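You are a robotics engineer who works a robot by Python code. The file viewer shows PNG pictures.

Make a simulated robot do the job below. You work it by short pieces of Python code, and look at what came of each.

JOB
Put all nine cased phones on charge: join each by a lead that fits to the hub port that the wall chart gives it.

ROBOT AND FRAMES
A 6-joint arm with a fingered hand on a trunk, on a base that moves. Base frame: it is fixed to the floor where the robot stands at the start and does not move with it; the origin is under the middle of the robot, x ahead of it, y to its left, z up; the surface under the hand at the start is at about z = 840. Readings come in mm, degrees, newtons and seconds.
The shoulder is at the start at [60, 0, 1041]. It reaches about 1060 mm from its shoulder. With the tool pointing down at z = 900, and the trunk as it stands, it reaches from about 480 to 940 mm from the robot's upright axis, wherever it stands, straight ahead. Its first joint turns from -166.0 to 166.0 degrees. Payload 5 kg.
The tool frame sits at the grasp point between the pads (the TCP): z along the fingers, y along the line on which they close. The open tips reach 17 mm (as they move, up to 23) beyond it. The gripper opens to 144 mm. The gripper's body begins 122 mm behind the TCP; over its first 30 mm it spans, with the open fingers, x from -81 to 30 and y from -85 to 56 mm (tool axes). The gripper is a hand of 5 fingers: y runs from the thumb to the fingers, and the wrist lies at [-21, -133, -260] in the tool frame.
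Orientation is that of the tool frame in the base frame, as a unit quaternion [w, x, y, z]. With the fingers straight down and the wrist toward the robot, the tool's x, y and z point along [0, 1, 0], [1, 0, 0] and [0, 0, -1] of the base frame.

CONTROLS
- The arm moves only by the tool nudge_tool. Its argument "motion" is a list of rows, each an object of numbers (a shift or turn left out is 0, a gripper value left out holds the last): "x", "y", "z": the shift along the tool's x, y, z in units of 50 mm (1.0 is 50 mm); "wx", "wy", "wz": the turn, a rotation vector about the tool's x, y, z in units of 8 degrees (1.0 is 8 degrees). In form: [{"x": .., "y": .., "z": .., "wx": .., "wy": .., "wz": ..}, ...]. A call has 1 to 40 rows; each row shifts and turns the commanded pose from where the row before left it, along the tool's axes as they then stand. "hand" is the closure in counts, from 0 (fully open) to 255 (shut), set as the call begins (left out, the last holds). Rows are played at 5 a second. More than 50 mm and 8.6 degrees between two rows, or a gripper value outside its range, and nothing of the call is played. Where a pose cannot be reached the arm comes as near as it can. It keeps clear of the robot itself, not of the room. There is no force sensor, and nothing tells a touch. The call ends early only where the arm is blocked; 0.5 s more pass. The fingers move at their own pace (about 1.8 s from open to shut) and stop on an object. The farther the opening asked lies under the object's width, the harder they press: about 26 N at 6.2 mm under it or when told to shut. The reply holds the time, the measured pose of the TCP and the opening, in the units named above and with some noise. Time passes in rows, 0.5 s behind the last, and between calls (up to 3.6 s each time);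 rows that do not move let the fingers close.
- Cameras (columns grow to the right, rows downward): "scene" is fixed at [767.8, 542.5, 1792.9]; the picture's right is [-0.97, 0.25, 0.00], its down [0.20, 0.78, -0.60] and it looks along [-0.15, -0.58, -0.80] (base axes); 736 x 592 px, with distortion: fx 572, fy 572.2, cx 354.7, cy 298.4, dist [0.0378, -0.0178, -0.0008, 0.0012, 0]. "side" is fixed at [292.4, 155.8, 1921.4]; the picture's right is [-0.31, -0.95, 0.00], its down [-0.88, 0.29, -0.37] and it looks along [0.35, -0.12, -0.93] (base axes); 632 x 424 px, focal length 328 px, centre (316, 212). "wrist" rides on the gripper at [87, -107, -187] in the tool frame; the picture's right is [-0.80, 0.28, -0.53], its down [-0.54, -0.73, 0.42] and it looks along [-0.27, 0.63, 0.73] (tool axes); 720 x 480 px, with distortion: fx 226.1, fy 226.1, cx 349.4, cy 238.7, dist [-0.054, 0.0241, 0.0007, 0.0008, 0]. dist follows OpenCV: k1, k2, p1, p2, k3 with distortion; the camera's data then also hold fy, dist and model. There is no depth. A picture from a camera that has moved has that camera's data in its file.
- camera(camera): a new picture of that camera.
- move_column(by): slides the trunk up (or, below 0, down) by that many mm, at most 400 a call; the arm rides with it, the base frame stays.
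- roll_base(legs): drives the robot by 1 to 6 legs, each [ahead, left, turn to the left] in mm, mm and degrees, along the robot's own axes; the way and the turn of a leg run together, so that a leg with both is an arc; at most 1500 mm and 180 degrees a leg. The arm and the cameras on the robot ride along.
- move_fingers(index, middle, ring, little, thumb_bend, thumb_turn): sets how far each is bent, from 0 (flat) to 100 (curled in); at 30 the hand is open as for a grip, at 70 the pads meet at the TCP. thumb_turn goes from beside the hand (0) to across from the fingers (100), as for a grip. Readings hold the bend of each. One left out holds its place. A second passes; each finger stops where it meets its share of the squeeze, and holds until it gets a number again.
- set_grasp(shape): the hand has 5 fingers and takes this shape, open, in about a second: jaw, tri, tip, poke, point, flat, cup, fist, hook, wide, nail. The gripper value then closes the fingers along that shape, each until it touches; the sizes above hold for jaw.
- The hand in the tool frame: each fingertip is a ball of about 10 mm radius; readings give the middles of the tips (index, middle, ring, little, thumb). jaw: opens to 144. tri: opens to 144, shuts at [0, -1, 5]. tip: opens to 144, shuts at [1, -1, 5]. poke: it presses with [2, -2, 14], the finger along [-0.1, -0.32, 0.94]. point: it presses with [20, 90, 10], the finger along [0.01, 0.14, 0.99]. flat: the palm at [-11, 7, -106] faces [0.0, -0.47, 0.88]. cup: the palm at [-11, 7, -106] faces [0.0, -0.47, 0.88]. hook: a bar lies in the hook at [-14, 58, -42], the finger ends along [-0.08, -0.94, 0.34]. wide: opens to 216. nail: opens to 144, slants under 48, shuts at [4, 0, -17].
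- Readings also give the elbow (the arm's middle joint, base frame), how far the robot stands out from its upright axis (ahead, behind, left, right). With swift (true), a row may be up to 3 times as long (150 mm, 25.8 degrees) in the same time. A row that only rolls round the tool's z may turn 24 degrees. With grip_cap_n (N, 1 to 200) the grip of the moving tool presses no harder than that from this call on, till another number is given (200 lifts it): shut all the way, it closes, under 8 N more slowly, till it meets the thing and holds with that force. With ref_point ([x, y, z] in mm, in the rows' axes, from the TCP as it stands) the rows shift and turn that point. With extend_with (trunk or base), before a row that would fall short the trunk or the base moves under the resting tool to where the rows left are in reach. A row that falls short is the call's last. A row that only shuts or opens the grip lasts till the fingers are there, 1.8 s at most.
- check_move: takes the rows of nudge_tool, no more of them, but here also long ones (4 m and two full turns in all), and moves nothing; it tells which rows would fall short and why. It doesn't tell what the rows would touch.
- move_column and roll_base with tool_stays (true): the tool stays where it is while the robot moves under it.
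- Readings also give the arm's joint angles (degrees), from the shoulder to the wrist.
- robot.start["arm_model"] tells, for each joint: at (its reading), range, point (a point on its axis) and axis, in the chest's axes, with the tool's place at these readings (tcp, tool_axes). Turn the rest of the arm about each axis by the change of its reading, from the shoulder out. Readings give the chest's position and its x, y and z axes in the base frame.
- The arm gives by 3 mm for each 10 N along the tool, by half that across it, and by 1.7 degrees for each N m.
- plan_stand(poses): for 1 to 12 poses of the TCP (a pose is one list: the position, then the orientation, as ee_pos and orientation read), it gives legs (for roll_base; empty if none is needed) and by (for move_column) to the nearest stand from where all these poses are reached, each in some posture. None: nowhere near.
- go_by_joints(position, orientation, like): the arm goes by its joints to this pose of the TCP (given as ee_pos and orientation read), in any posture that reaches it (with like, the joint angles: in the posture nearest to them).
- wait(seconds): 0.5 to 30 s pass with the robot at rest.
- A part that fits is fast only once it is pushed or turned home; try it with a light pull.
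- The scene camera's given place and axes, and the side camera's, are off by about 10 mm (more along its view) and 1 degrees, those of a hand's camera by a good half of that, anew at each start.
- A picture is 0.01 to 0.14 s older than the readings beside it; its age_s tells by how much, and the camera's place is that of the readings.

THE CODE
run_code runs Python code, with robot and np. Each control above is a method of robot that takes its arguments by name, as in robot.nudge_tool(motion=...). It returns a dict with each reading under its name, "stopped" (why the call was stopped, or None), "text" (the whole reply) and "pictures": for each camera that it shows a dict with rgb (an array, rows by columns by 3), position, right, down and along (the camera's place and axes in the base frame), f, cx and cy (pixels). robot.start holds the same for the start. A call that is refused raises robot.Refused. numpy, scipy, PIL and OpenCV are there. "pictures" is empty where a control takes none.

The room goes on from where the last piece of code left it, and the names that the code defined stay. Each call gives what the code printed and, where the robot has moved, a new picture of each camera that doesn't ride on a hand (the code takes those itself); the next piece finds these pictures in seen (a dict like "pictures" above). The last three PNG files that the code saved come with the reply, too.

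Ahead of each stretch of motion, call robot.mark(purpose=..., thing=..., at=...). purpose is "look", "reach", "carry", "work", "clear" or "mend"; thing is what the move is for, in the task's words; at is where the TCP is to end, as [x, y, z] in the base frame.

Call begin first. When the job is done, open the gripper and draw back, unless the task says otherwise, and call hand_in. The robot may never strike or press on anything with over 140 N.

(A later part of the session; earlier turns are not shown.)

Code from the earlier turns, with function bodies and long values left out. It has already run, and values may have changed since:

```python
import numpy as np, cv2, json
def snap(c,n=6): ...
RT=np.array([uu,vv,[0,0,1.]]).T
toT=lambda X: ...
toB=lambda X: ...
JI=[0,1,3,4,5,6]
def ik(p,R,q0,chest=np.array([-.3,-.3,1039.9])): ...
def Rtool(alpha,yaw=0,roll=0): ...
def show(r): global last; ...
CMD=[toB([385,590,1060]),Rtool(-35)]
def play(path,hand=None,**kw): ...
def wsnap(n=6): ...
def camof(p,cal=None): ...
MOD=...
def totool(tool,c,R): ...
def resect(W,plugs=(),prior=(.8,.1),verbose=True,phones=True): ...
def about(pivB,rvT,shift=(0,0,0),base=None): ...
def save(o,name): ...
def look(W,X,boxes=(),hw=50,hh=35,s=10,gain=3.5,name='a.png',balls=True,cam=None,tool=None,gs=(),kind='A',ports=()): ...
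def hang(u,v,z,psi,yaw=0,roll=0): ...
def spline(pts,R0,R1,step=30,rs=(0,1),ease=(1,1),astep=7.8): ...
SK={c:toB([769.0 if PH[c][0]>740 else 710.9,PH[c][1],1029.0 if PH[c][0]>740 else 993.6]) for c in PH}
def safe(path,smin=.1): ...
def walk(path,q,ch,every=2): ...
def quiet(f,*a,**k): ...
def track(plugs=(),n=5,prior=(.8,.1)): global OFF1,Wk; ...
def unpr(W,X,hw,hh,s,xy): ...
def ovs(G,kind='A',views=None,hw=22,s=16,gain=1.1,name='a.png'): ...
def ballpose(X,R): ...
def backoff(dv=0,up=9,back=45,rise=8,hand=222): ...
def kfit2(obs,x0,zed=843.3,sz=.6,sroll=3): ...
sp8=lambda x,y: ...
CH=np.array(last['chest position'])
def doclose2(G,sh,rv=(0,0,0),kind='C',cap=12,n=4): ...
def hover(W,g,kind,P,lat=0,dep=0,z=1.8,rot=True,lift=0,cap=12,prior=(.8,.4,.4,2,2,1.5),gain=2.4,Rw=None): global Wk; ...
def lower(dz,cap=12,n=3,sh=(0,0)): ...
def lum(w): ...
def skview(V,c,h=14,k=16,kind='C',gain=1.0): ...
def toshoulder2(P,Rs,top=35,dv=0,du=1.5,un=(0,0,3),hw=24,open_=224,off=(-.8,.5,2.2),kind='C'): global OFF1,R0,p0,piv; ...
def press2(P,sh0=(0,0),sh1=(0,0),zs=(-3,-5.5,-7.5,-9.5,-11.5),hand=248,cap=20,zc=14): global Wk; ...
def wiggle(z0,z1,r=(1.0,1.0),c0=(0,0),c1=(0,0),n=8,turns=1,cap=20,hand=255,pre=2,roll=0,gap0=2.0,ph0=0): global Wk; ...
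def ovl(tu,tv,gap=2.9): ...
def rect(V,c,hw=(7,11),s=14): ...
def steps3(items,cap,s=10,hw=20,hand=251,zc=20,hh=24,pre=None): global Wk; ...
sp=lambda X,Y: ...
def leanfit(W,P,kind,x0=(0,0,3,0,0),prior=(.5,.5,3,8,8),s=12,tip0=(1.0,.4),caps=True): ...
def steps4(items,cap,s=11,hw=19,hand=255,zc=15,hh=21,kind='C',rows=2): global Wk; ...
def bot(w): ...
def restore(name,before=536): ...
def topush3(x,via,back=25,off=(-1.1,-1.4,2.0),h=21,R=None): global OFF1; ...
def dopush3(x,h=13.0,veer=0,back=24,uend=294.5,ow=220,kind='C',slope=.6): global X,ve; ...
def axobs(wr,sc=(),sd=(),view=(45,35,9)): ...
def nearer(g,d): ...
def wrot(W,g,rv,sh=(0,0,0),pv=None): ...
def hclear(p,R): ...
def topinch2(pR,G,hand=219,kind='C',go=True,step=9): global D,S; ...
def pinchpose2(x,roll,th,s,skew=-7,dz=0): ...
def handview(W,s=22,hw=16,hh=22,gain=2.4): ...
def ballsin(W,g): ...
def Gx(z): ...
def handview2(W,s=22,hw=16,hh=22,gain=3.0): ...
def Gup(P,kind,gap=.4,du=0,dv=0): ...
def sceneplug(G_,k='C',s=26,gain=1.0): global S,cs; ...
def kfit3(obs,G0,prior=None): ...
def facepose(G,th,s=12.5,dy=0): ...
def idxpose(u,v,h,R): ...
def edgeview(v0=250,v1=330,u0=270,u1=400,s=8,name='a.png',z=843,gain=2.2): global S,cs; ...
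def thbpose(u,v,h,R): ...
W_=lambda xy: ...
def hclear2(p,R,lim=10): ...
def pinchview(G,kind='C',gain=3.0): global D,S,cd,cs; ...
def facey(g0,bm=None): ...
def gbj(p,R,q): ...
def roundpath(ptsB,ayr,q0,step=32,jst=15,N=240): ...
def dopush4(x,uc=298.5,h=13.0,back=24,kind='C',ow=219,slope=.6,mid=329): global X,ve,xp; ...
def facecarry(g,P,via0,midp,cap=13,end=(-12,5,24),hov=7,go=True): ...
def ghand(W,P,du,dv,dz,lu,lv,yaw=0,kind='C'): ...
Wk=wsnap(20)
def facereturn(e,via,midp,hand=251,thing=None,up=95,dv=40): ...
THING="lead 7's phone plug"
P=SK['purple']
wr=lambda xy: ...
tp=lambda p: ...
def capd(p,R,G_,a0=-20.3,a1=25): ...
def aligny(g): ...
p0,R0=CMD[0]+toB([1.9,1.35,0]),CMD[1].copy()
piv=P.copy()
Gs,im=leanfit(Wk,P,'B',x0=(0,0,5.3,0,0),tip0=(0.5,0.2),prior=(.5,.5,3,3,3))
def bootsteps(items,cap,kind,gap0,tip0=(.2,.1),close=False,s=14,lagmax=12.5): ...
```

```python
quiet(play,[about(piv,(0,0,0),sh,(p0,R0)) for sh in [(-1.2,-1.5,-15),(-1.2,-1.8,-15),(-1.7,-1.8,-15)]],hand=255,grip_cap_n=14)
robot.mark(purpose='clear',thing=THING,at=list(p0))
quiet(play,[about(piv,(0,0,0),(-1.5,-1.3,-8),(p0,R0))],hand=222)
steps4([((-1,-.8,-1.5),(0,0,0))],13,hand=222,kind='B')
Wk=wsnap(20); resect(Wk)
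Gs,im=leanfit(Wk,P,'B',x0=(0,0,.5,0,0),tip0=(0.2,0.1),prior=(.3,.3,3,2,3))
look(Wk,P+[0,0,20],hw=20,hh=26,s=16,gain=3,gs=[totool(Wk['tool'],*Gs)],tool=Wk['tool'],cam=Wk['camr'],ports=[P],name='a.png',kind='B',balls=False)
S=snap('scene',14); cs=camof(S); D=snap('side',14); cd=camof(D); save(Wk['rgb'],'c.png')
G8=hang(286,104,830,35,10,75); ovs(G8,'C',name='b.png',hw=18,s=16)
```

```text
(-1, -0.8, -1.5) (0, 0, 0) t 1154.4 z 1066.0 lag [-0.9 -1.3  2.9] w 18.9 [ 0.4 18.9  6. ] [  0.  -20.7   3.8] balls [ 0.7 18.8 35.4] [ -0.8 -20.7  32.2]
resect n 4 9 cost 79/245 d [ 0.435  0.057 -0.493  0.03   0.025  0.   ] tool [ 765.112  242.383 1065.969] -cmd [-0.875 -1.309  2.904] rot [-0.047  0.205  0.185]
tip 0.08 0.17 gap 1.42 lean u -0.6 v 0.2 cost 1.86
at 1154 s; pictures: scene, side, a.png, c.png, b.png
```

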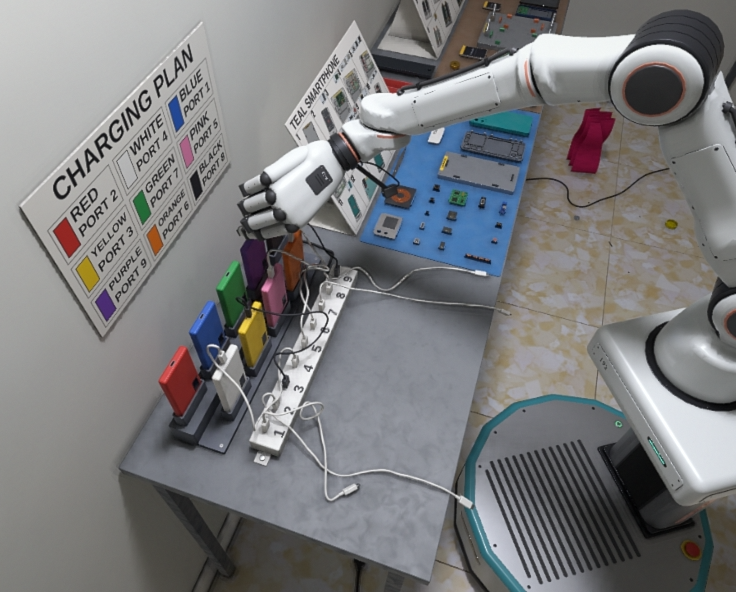

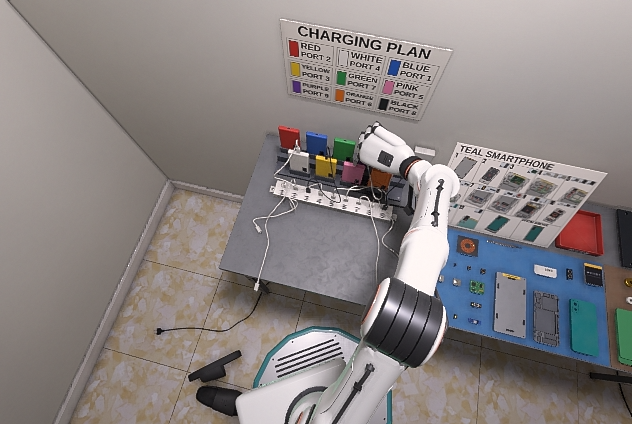

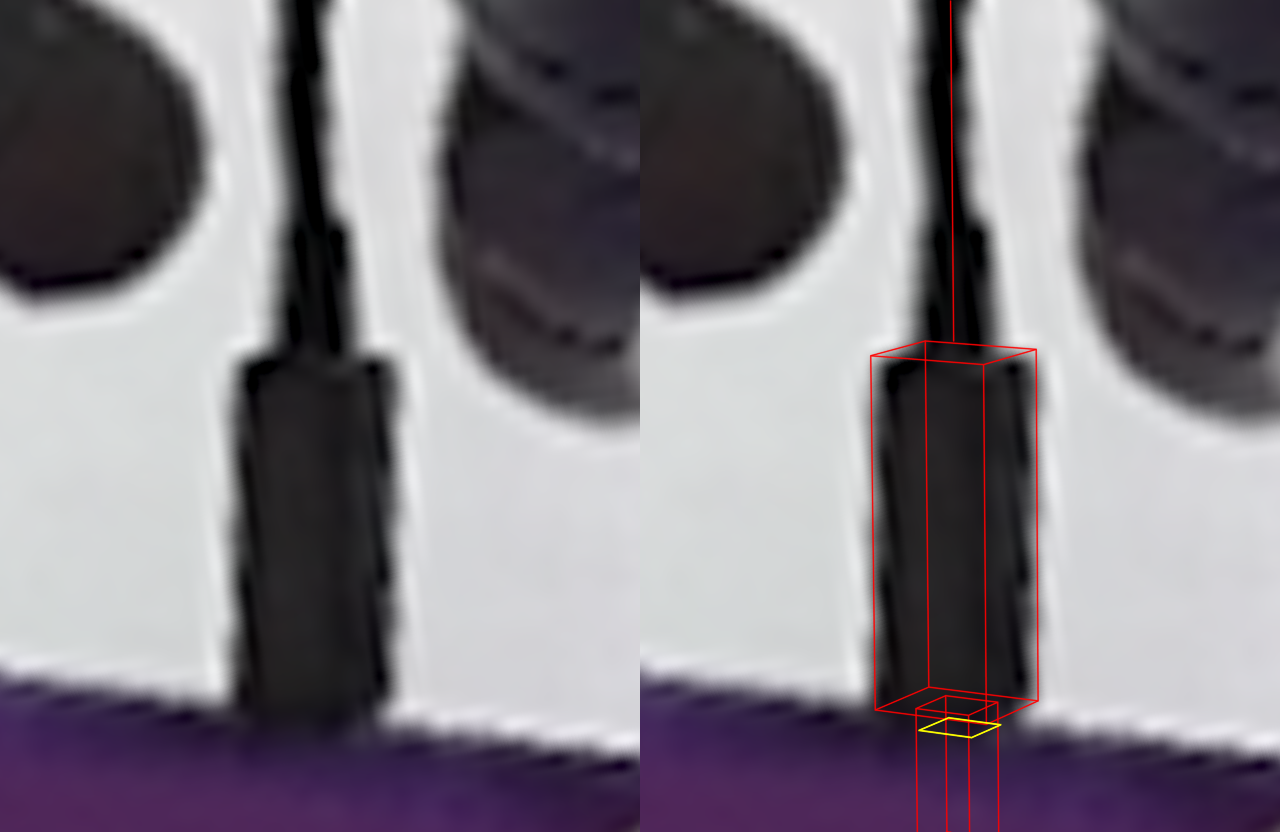

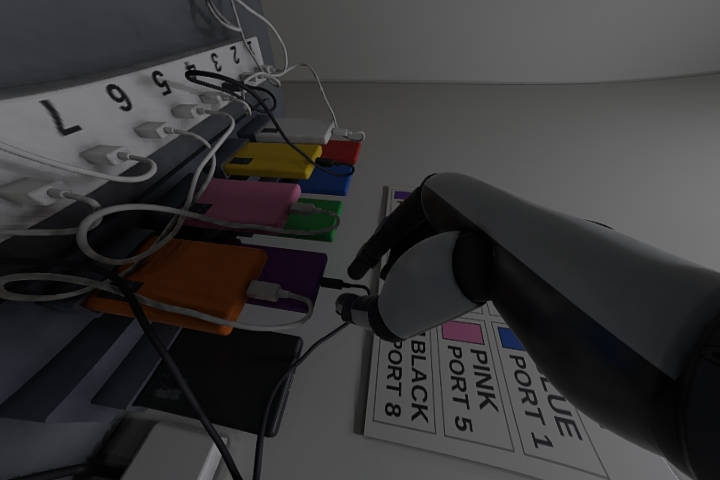

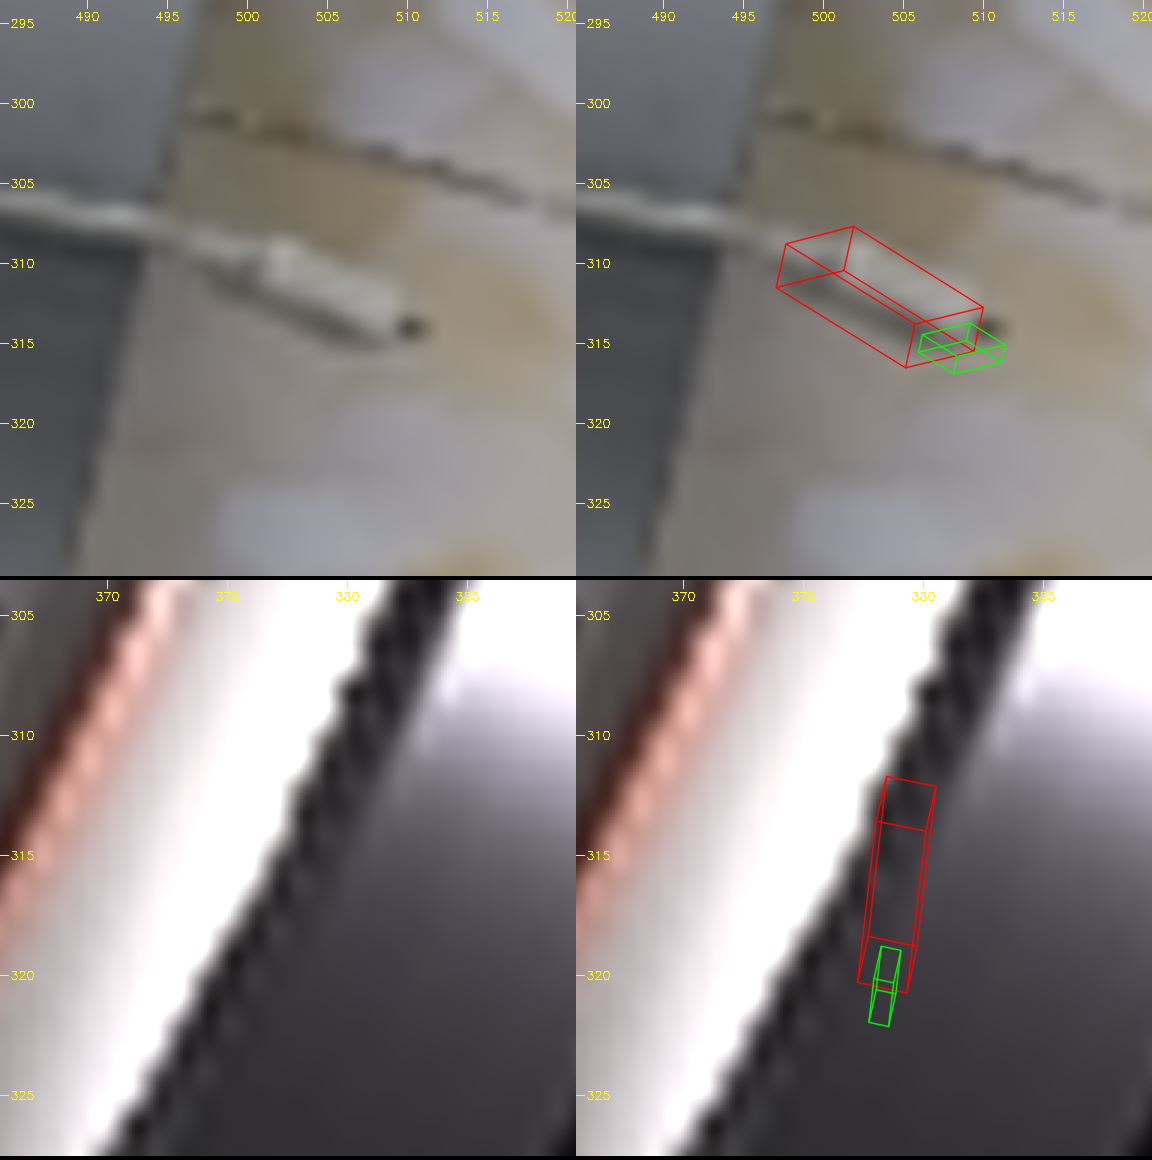

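```python
robot.mark(purpose='work',thing=THING,at=list(p0+[0,0,-16]))
quiet(play,[about(piv,(0,0,0),(-1.4,-1.0,-3.6),(p0,R0))]*2,hand=228)
gp=bootsteps([(-1.4,-1.0,-3.8),(-1.5,-1.3,-12),(-1.6,-1.5,-15.5),(-1.7,-1.6,-17.3)],14,'B',1.2,close=True,lagmax=14)
```

```text
(-1.4, -1.0, -3.8) (0, 0, 0) t 1157.0 z 1063.7 lag [-0.6 -1.2  2.9] w 0.1 [3.  9.5 6.7] [ -0.3 -11.2   4.8] balls [-0.4  9.7 29.6] [  0.1 -11.3  30.8]
tip 0.12 0.11 gap 1.25 lean u -1.0 v 0.8 cost 1.44
(-1.5, -1.3, -12) (0, 0, 0) t 1157.6 z 1062.1 lag [-1.  -1.2  9.5] w 0.1 [2.9 9.9 6.7] [-1.4 -9.7  4.4] balls [-0.8  9.8 28.1] [ -0.1 -10.3  30.4]
tip 0.23 0.12 gap 1.39 lean u -0.6 v 1.6 cost 1.32
(-1.6, -1.5, -15.5) (0, 0, 0) t 1158.3 z 1061.4 lag [-0.9 -1.  12.4] w 0.1 [ 2.2 11.   6.9] [-1.8 -8.7  3.2] balls [-0.2 10.8 28.1] [-0.8 -9.4 31. ]
tip 0.18 0.12 gap 1.21 lean u -1.1 v 1.4 cost 1.36
(-1.7, -1.6, -17.3) (0, 0, 0) t 1158.9 z 1061.1 lag [-0.9 -0.9 13.8] w 0.1 [ 2.2 11.   6.9] [-2.  -9.3  4.1] balls [-0.3 10.8 27.8] [ -0.  -10.   30.2]
tip 0.16 0.10 gap 0.91 lean u -1.3 v 1.5 cost 1.42
at 1159 s; pictures: scene, side, a.png
```

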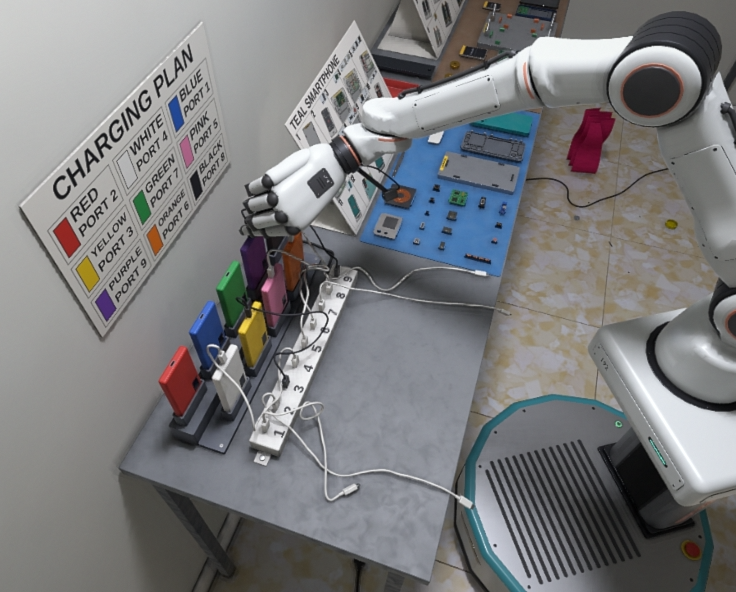

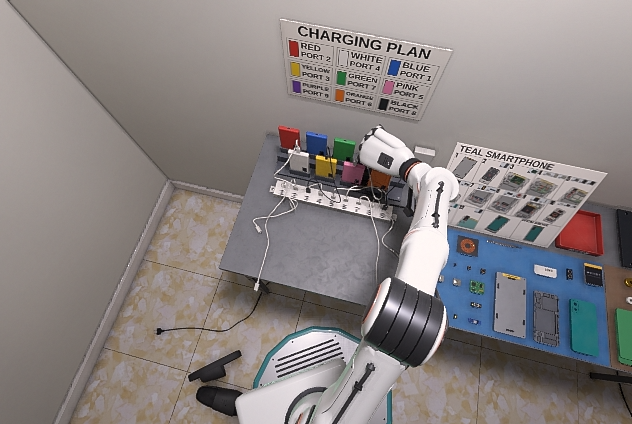

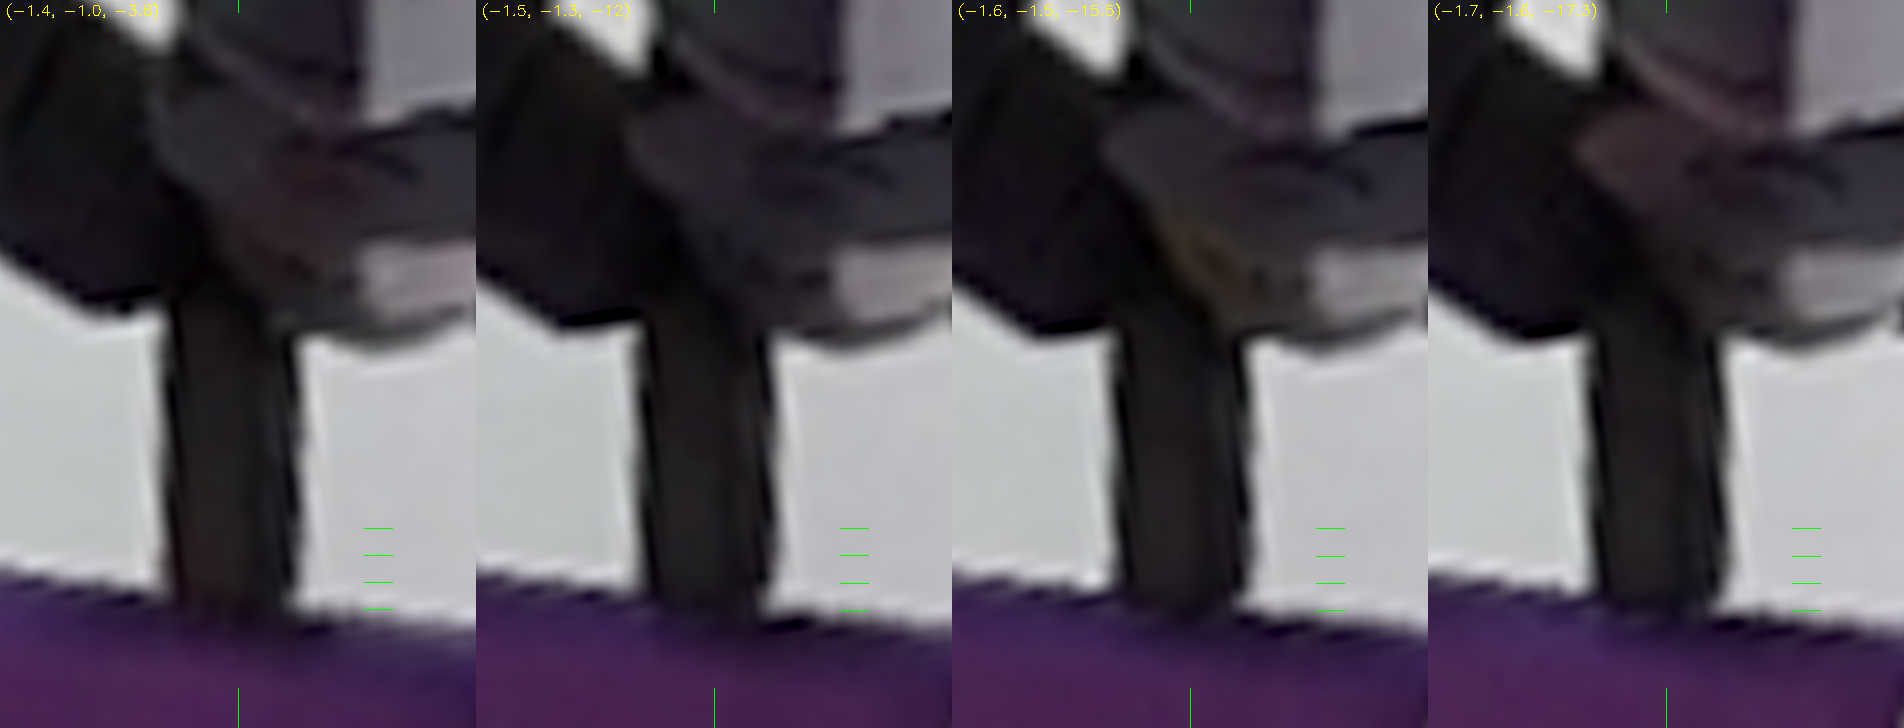

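```python
gp=bootsteps([(-1.0,-2.8,-16.8),(-2.4,-3.4,-16.8),(.2,-2.0,-16.8),(-1.2,-2.5,-17.2)],14,'B',1.0,lagmax=15)
```

```text
(-1.0, -2.8, -16.8) (0, 0, 0) t 1159.4 z 1061.1 lag [-1.6 -0.  13.3] w 0.1 [ 2.2 11.   6.9] [-2.  -9.3  4.1] balls [-0.3 10.5 27.7] [ -0.  -10.2  30.2]
tip 0.07 0.08 gap 1.17 lean u -0.4 v 1.6 cost 1.38
(-2.4, -3.4, -16.8) (0, 0, 0) t 1160.0 z 1061.1 lag [-0.7  0.2 13.3] w 0.1 [ 2.2 11.   6.9] [-2.  -9.3  4.1] balls [-0.8 10.1 27.7] [ -0.5 -10.6  30.1]
tip 0.13 0.11 gap 0.70 lean u -0.9 v 1.2 cost 1.32
(0.2, -2.0, -16.8) (0, 0, 0) t 1160.6 z 1061.0 lag [-2.  -0.6 13.3] w 0.1 [ 2.2 11.   6.9] [-2.  -9.3  4.1] balls [ 0.4 10.7 27.7] [  0.7 -10.1  30.1]
tip 0.19 0.17 gap 0.77 lean u -1.7 v 0.3 cost 1.33
(-1.2, -2.5, -17.2) (0, 0, 0) t 1161.2 z 1060.9 lag [-0.9  0.1 13.6] w 0.1 [ 2.2 11.   6.9] [-2.  -9.3  4.1] balls [ 0.2 11.  27.6] [ 0.5 -9.8 30. ]
tip 0.13 0.11 gap 0.78 lean u -1.2 v 1.3 cost 1.37
at 1161 s; pictures: scene, side, a.png
```

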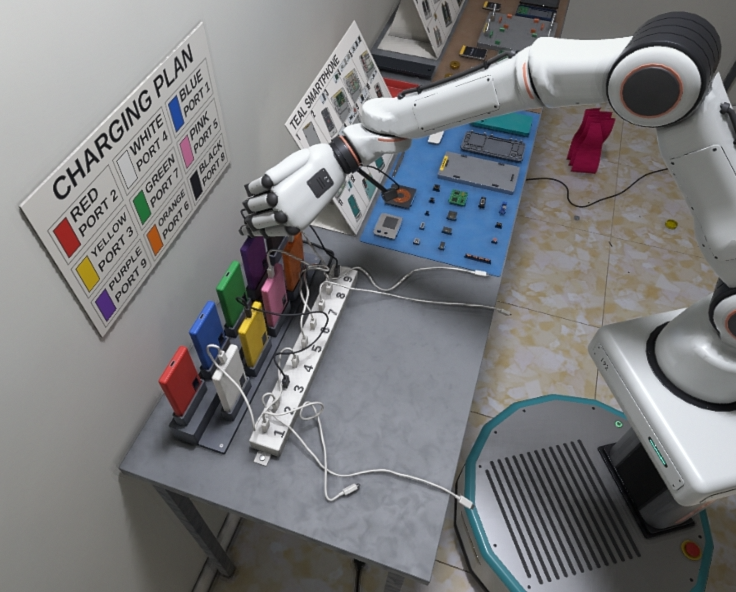

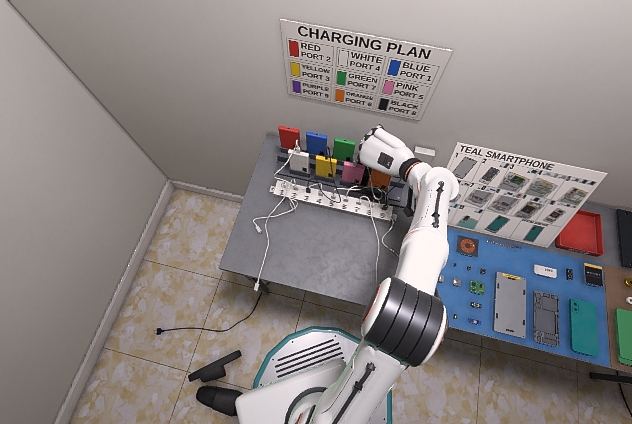

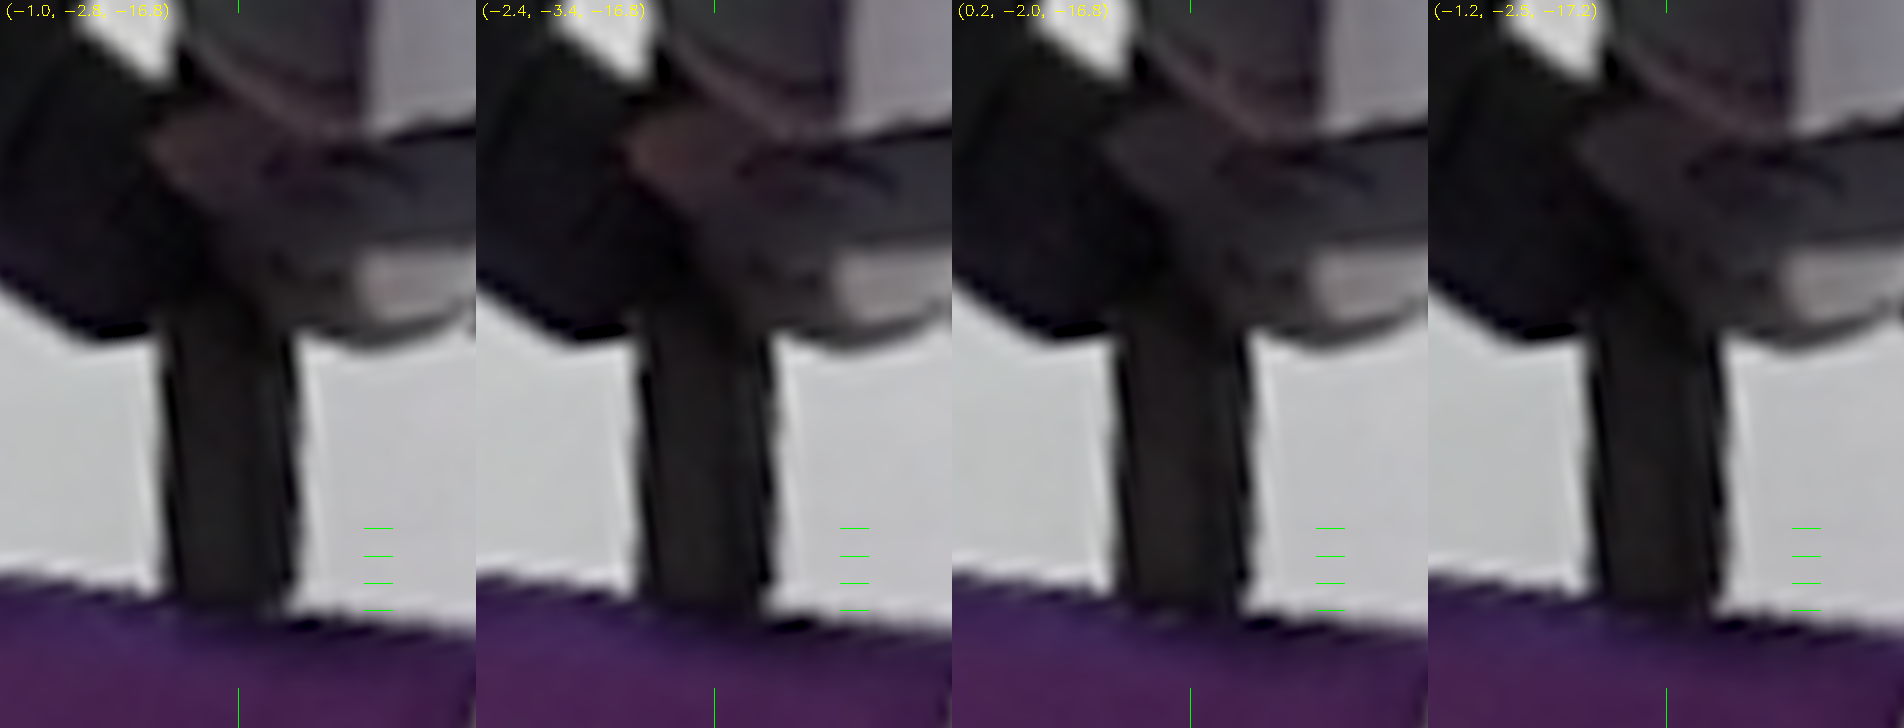

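```python
robot.mark(purpose='clear',thing=THING,at=list(p0+toB([-45,0,20])))
quiet(play,[about(piv,(0,0,0),(-1.3,-1.6,-10),(p0,R0))],hand=255,grip_cap_n=14)
quiet(play,[about(piv,(0,0,0),(-1.3,-1.2,-4),(p0,R0))]*2,hand=222)
backoff(4,up=4,back=40,rise=22)
THING="lead 8's phone plug"; P=SK['green']; OFF1=np.array([-.5,-2.4,2.2])
G=hang(285,103,830,30,10,85); R=Rtool(-22,8,0); e=ballpose(G[0]+toB([8,0,26]),R)
path=spline([CMD[0],toB([640,215,1140]),toB([460,150,1060]),e[0]+toB([25,4,50]),e[0]],CMD[1],R,step=38,rs=(.1,.95))
walk(path,last['joint angles'],CH,0); print(hclear2(*e)); safe(path)
robot.mark(purpose='reach',thing=THING,at=list(e[0]))
play(path+[path[-1]],hand=223)
track(n=12); S=snap('scene',12); cs=camof(S); D=snap('side',12); cd=camof(D); X=G[0]
look(Wk,X,hw=40,hh=32,s=11,gain=2.2,gs=[totool(Wk['tool'],*G)],tool=Wk['tool'],cam=Wk['camr'],name='b.png',kind='C'); ovs(G,'C',hw=16,s=20)
```

```text
rows 5 jstep 4 smin 0.31 [ 46.  30.  89. -77. -61.  16.] [ 47.  37.  97. -76. -61.  17.] cam z 1089
t 1164.2 T [ 725.925  245.889 1088.9  ] alpha 54.1 y [-0.002  0.993  0.12 ] w 19.5 stop None q [46.8, 29.8, 0.0, 96.9, -76.2, -61.4, 16.4] chest [51.4, 202.1, 1167.3]
   n 5 cmd [ 725.687  247.292 1086.565] meas-cmd [ 0.238 -1.403  2.335] rot [-0.098  0.117  0.154] tips [0.1, 20.0, 6.3] [0.2, -21.0, 4.4]
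  min {'slab': 7, 'leg': 434, 'slip': 904, 'hub': 192, 'ph': 82, 'wall': 126, 'ph2': 63, 'cords': 201, 'base': 546, 'floor': 867}
{16: 8.6}
   rows 20 jstep 7 smin 0.33 [  48.   12.   99. -136.  -93.   16.] [ 61.  39. 108. -76. -62.  77.] cam z 1064
t 1169.4 T [293.945 105.645 860.   ] alpha -21.6 y [-0.138  0.99   0.003] w 19.5 stop None q [61.1, 39.1, 0.0, 108.3, -135.8, -86.1, 73.8] chest [50.7, 202.1, 1167.3]
   n 21 cmd [295.876 106.744 857.951] meas-cmd [-1.931 -1.099  2.049] rot [ 0.178 -0.223 -0.071] tips [0.1, 20.0, 6.3] [0.2, -21.0, 4.4]
resect n 14 2 cost 8/45 d [ 0.089 -0.259  0.284 -0.042  0.059  0.013] tool [295.509 105.444 860.516] -cmd [-0.367 -1.3    2.565] rot [ 0.178 -0.087 -0.068]
at 1169 s; pictures: scene, side, b.png, a.png
```

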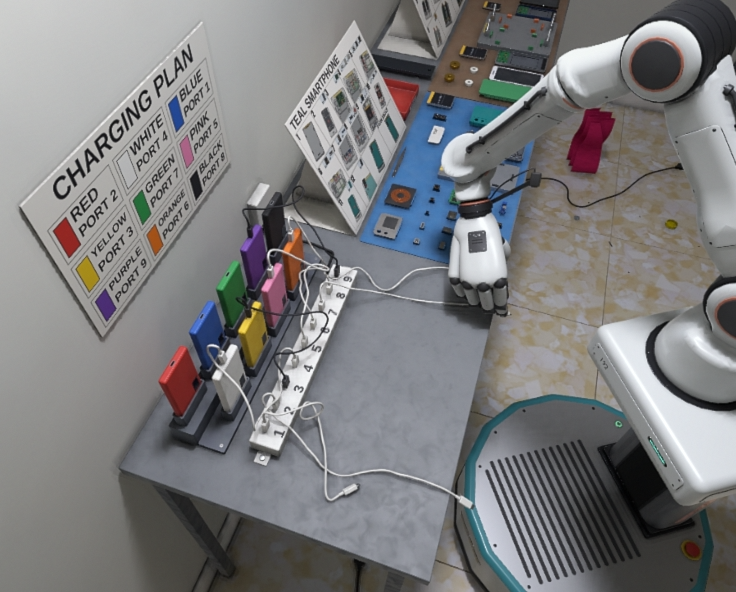

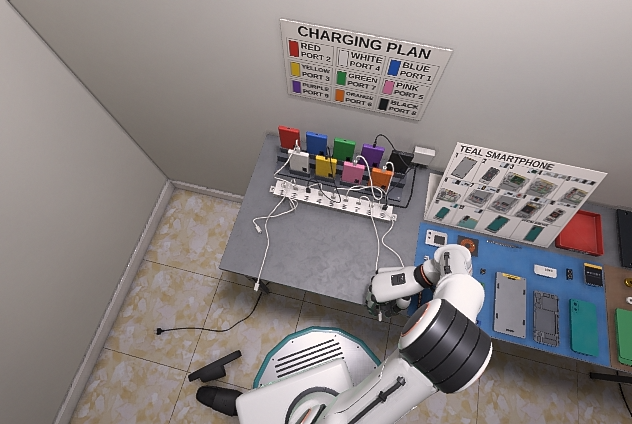

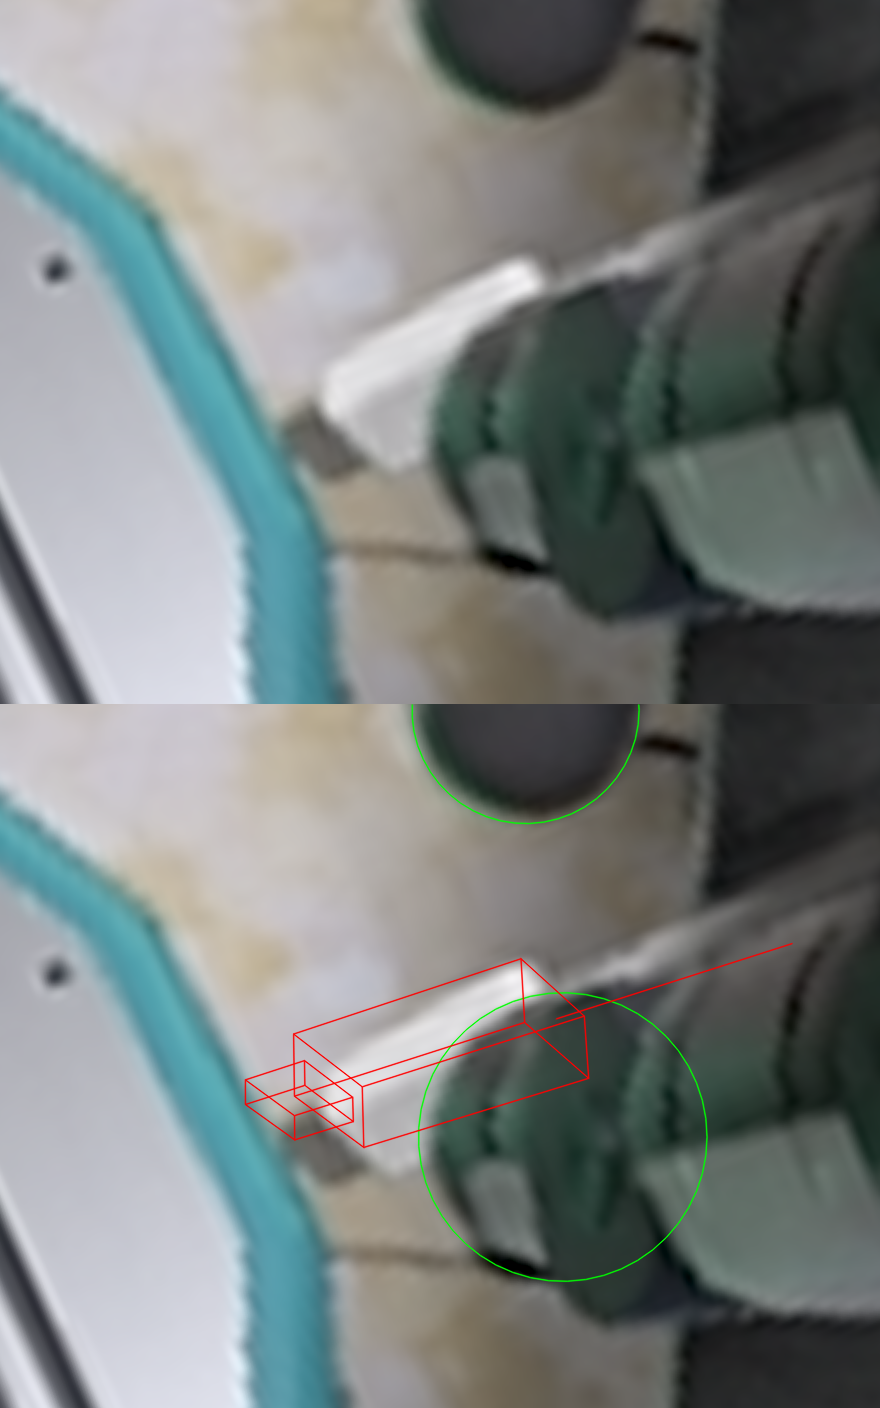

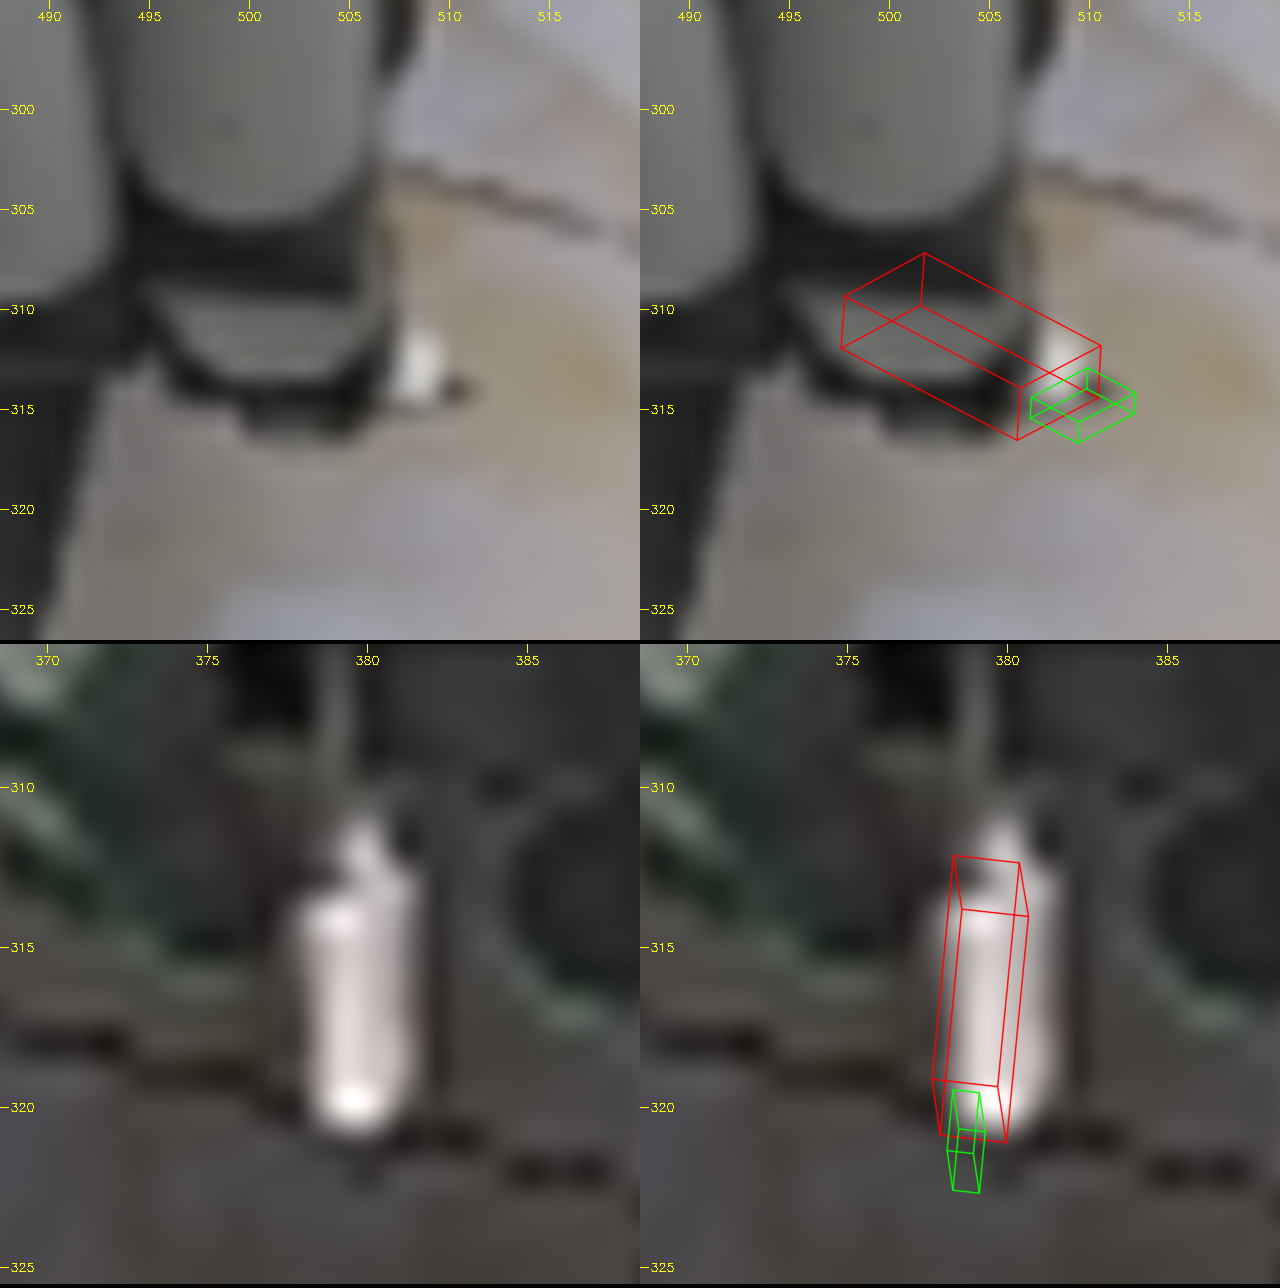

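```python
a_,b_,c_=11.6,5.6,3.05; vw=(40,32,11); wr=lambda xy:np.ravel(unpr(Wk,X,*vw,xy))
obs=[(Wk['camr'],wr(xy),m) for xy,m in [((322,376),(-a_,b_,-c_)),((330,412),(-a_,b_,c_)),((397,473),(-a_,-b_,c_)),((522,256),(a_,b_,-c_)),((283,440),(-18.3,3.8,0)),((325,482),(-18.3,-3.8,0)),((630,272),(19,0,0))]]
obs+=[(cs,np.array([502,309.3]),(a_,b_,0)),(cs,np.array([509.2,312.7]),(-a_,b_,0)),(cs,np.array([510.9,314.1]),(-18.3,3,0)),(cd,np.array([379.2,313.7]),(a_,b_,0)),(cd,np.array([379.6,320.3]),(-a_,b_,0)),(cd,np.array([380,311.3]),(19,0,0))]
x=kfit2(obs,[286,102,829,35,15,70],sz=20,sroll=1e3); G=hang(*x); print((RT.T@G[1]).round(2))
look(Wk,X,hw=40,hh=32,s=11,gain=2.2,gs=[totool(Wk['tool'],*G)],tool=Wk['tool'],cam=Wk['camr'],name='c.png',kind='C')
OFF1=np.array([-.5,-1.8,2.3])
def facepinch(x,th,s,dro=0,dy=0):
    xx=np.array(x,float).copy(); xx[5]+=dro; c,Rg=hang(*xx); G_=hang(*x)
    p,R=facepose((c,Rg),th,s,0); b=G_[0]+G_[1]@[s-11.9,dy,0]; return ballpose(b,R)
for dro in (0,8,16):
    e=facepinch(x,33,14.5,dro,.8); q,er,s_=ik(*e,last['joint angles'],CH); print(dro,hclear2(*e,6),q[JI].round(),toT(e[1][:,1]).round(2))
e=facepinch(x,33,14.5,max(0,min(10,90-x[5])),.8)
assert min(hclear2(*e).values(),default=9)>1
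path=spline([CMD[0],e[0]-e[1][:,2]*12,e[0]],CMD[1],e[1],step=8,rs=(0,.6)); print([min(hclear2(*q).values(),default=99) for q in path]); safe(path)
robot.mark(purpose='reach',thing=THING,at=list(e[0]))
play(path+[path[-1]],hand=223); pinchview(G,gain=2.4)
```

```text
kfit [286.8 101.6 829.5  35.5  21.2  66.9] res [ 0.1 -0.5 -0.9  0.2 -0.1  0.7  0.  -0.2 -0.2 -0.4  0.6 -0.2 -0.2  0.1 -0.5 -0.2 -0.1 -0.1 -0.6 -0.3 -0.   0.1 -0.   0.  -0.7 -0.5] [0.1 0.1]
[[ 0.76 -0.64  0.12]
 [ 0.29  0.17 -0.94]
 [ 0.58  0.75  0.32]]
0 {3: -1.4, 4: -3.5, 18: 3.9} [  54.   32.  120. -151.  -60.   78.] [-0.12  0.94 -0.32]
8 {3: 4.0, 4: 1.2, 16: 4.8, 18: -0.0} [  55.   36.  116. -148.  -69.   73.] [-0.21  0.95 -0.21]
16 {16: 3.3, 18: -4.0} [  56.   39.  111. -145.  -77.   70.] [-0.29  0.95 -0.1 ]
Traceback (most recent call last):
  File "code739", line 13, in <module>
    assert min(hclear2(*e).values(),default=9)>1
           ^^^^^^^^^^^^^^^^^^^^^^^^^^^^^^^^^^^^^
AssertionError
at 1169 s; pictures: c.png
```

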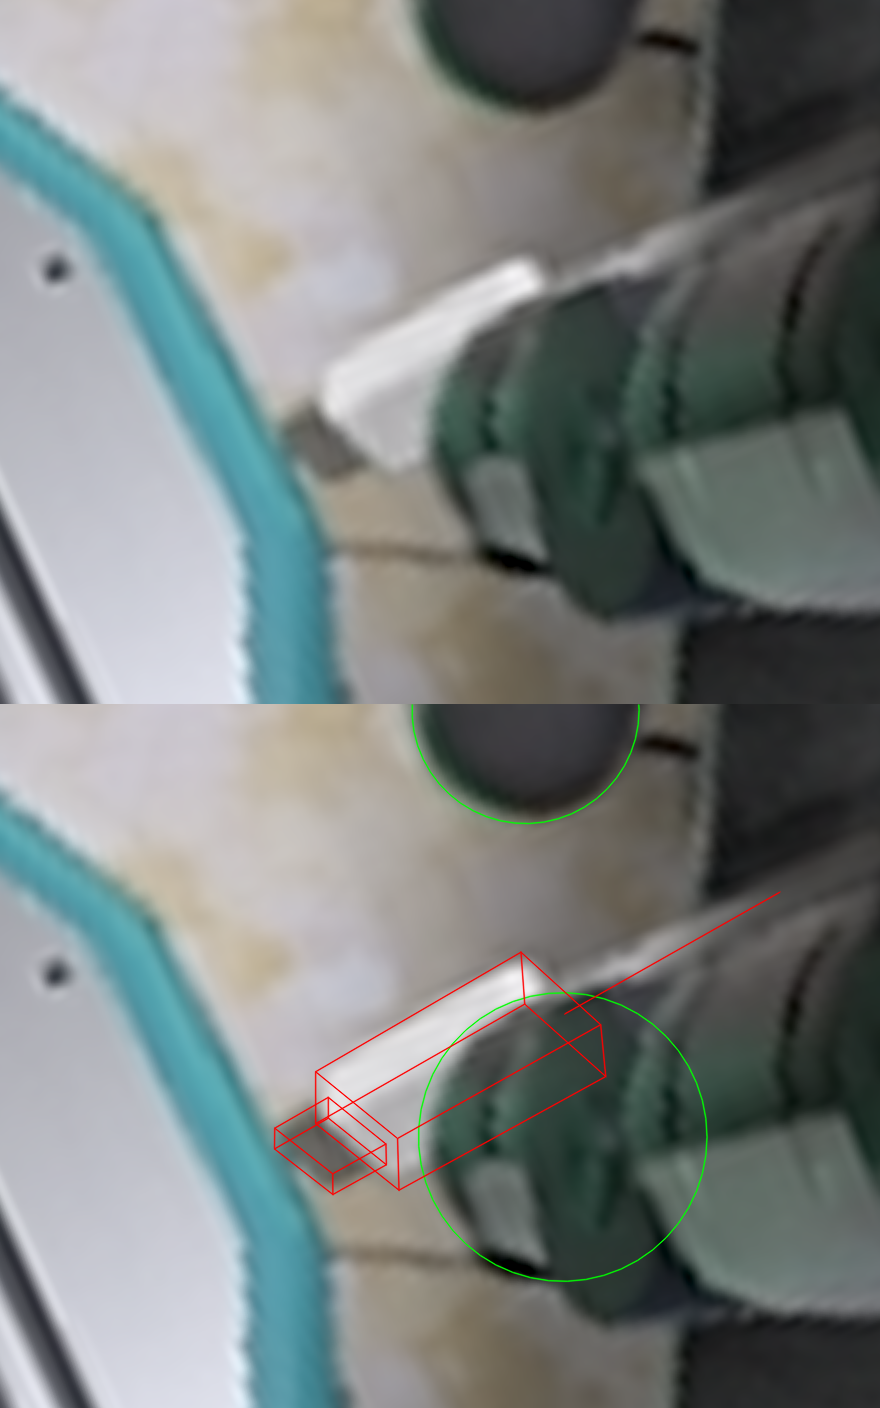

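```python
e=facepinch(x,40,14.2,4,.6); print(hclear2(*e,6))
assert min(hclear2(*e).values(),default=9)>1
path=spline([CMD[0],e[0]-e[1][:,2]*12,e[0]],CMD[1],e[1],step=8,rs=(0,.6)); print([min(hclear2(*q).values(),default=99) for q in path]); safe(path)
robot.mark(purpose='reach',thing=THING,at=list(e[0]))
play(path+[path[-1]],hand=223); pinchview(G,gain=2.4)
```

```text
{3: 4.8, 4: 4.8, 16: 5.7, 18: 3.3}
[7.2, 5.7, 4.7, 5.1, 3.3]
   rows 5 jstep 11 smin 0.42 [  56.   28.  112. -148.  -80.   65.] [  60.   37.  123. -139.  -58.   72.] cam z 1056
t 1170.8 T [289.49  104.431 832.3  ] alpha -11.0 y [-0.17   0.95  -0.262] w 19.5 stop None q [56.2, 29.9, 0.0, 122.8, -148.3, -58.6, 65.3] chest [50.6, 202.3, 1167.3]
   n 6 cmd [290.143 106.62  833.042] meas-cmd [-0.653 -2.188 -0.742] rot [0.145 0.448 0.213] tips [0.1, 20.0, 6.3] [0.2, -21.0, 4.4]
resect n 16 0 cost 3/38 d [-0.184 -0.488  0.605 -0.042 -0.03   0.017] tool [289.016 104.368 834.625] -cmd [-1.127 -2.251  1.583] rot [0.111 0.282 0.22 ]
balls in plug [array([  0.5,   0.5, -20.9]), array([ 2. , -1.3, 20. ]), array([1.3, 0.4, 0.1])]
at 1171 s; pictures: scene, side, b.png, a.png
```

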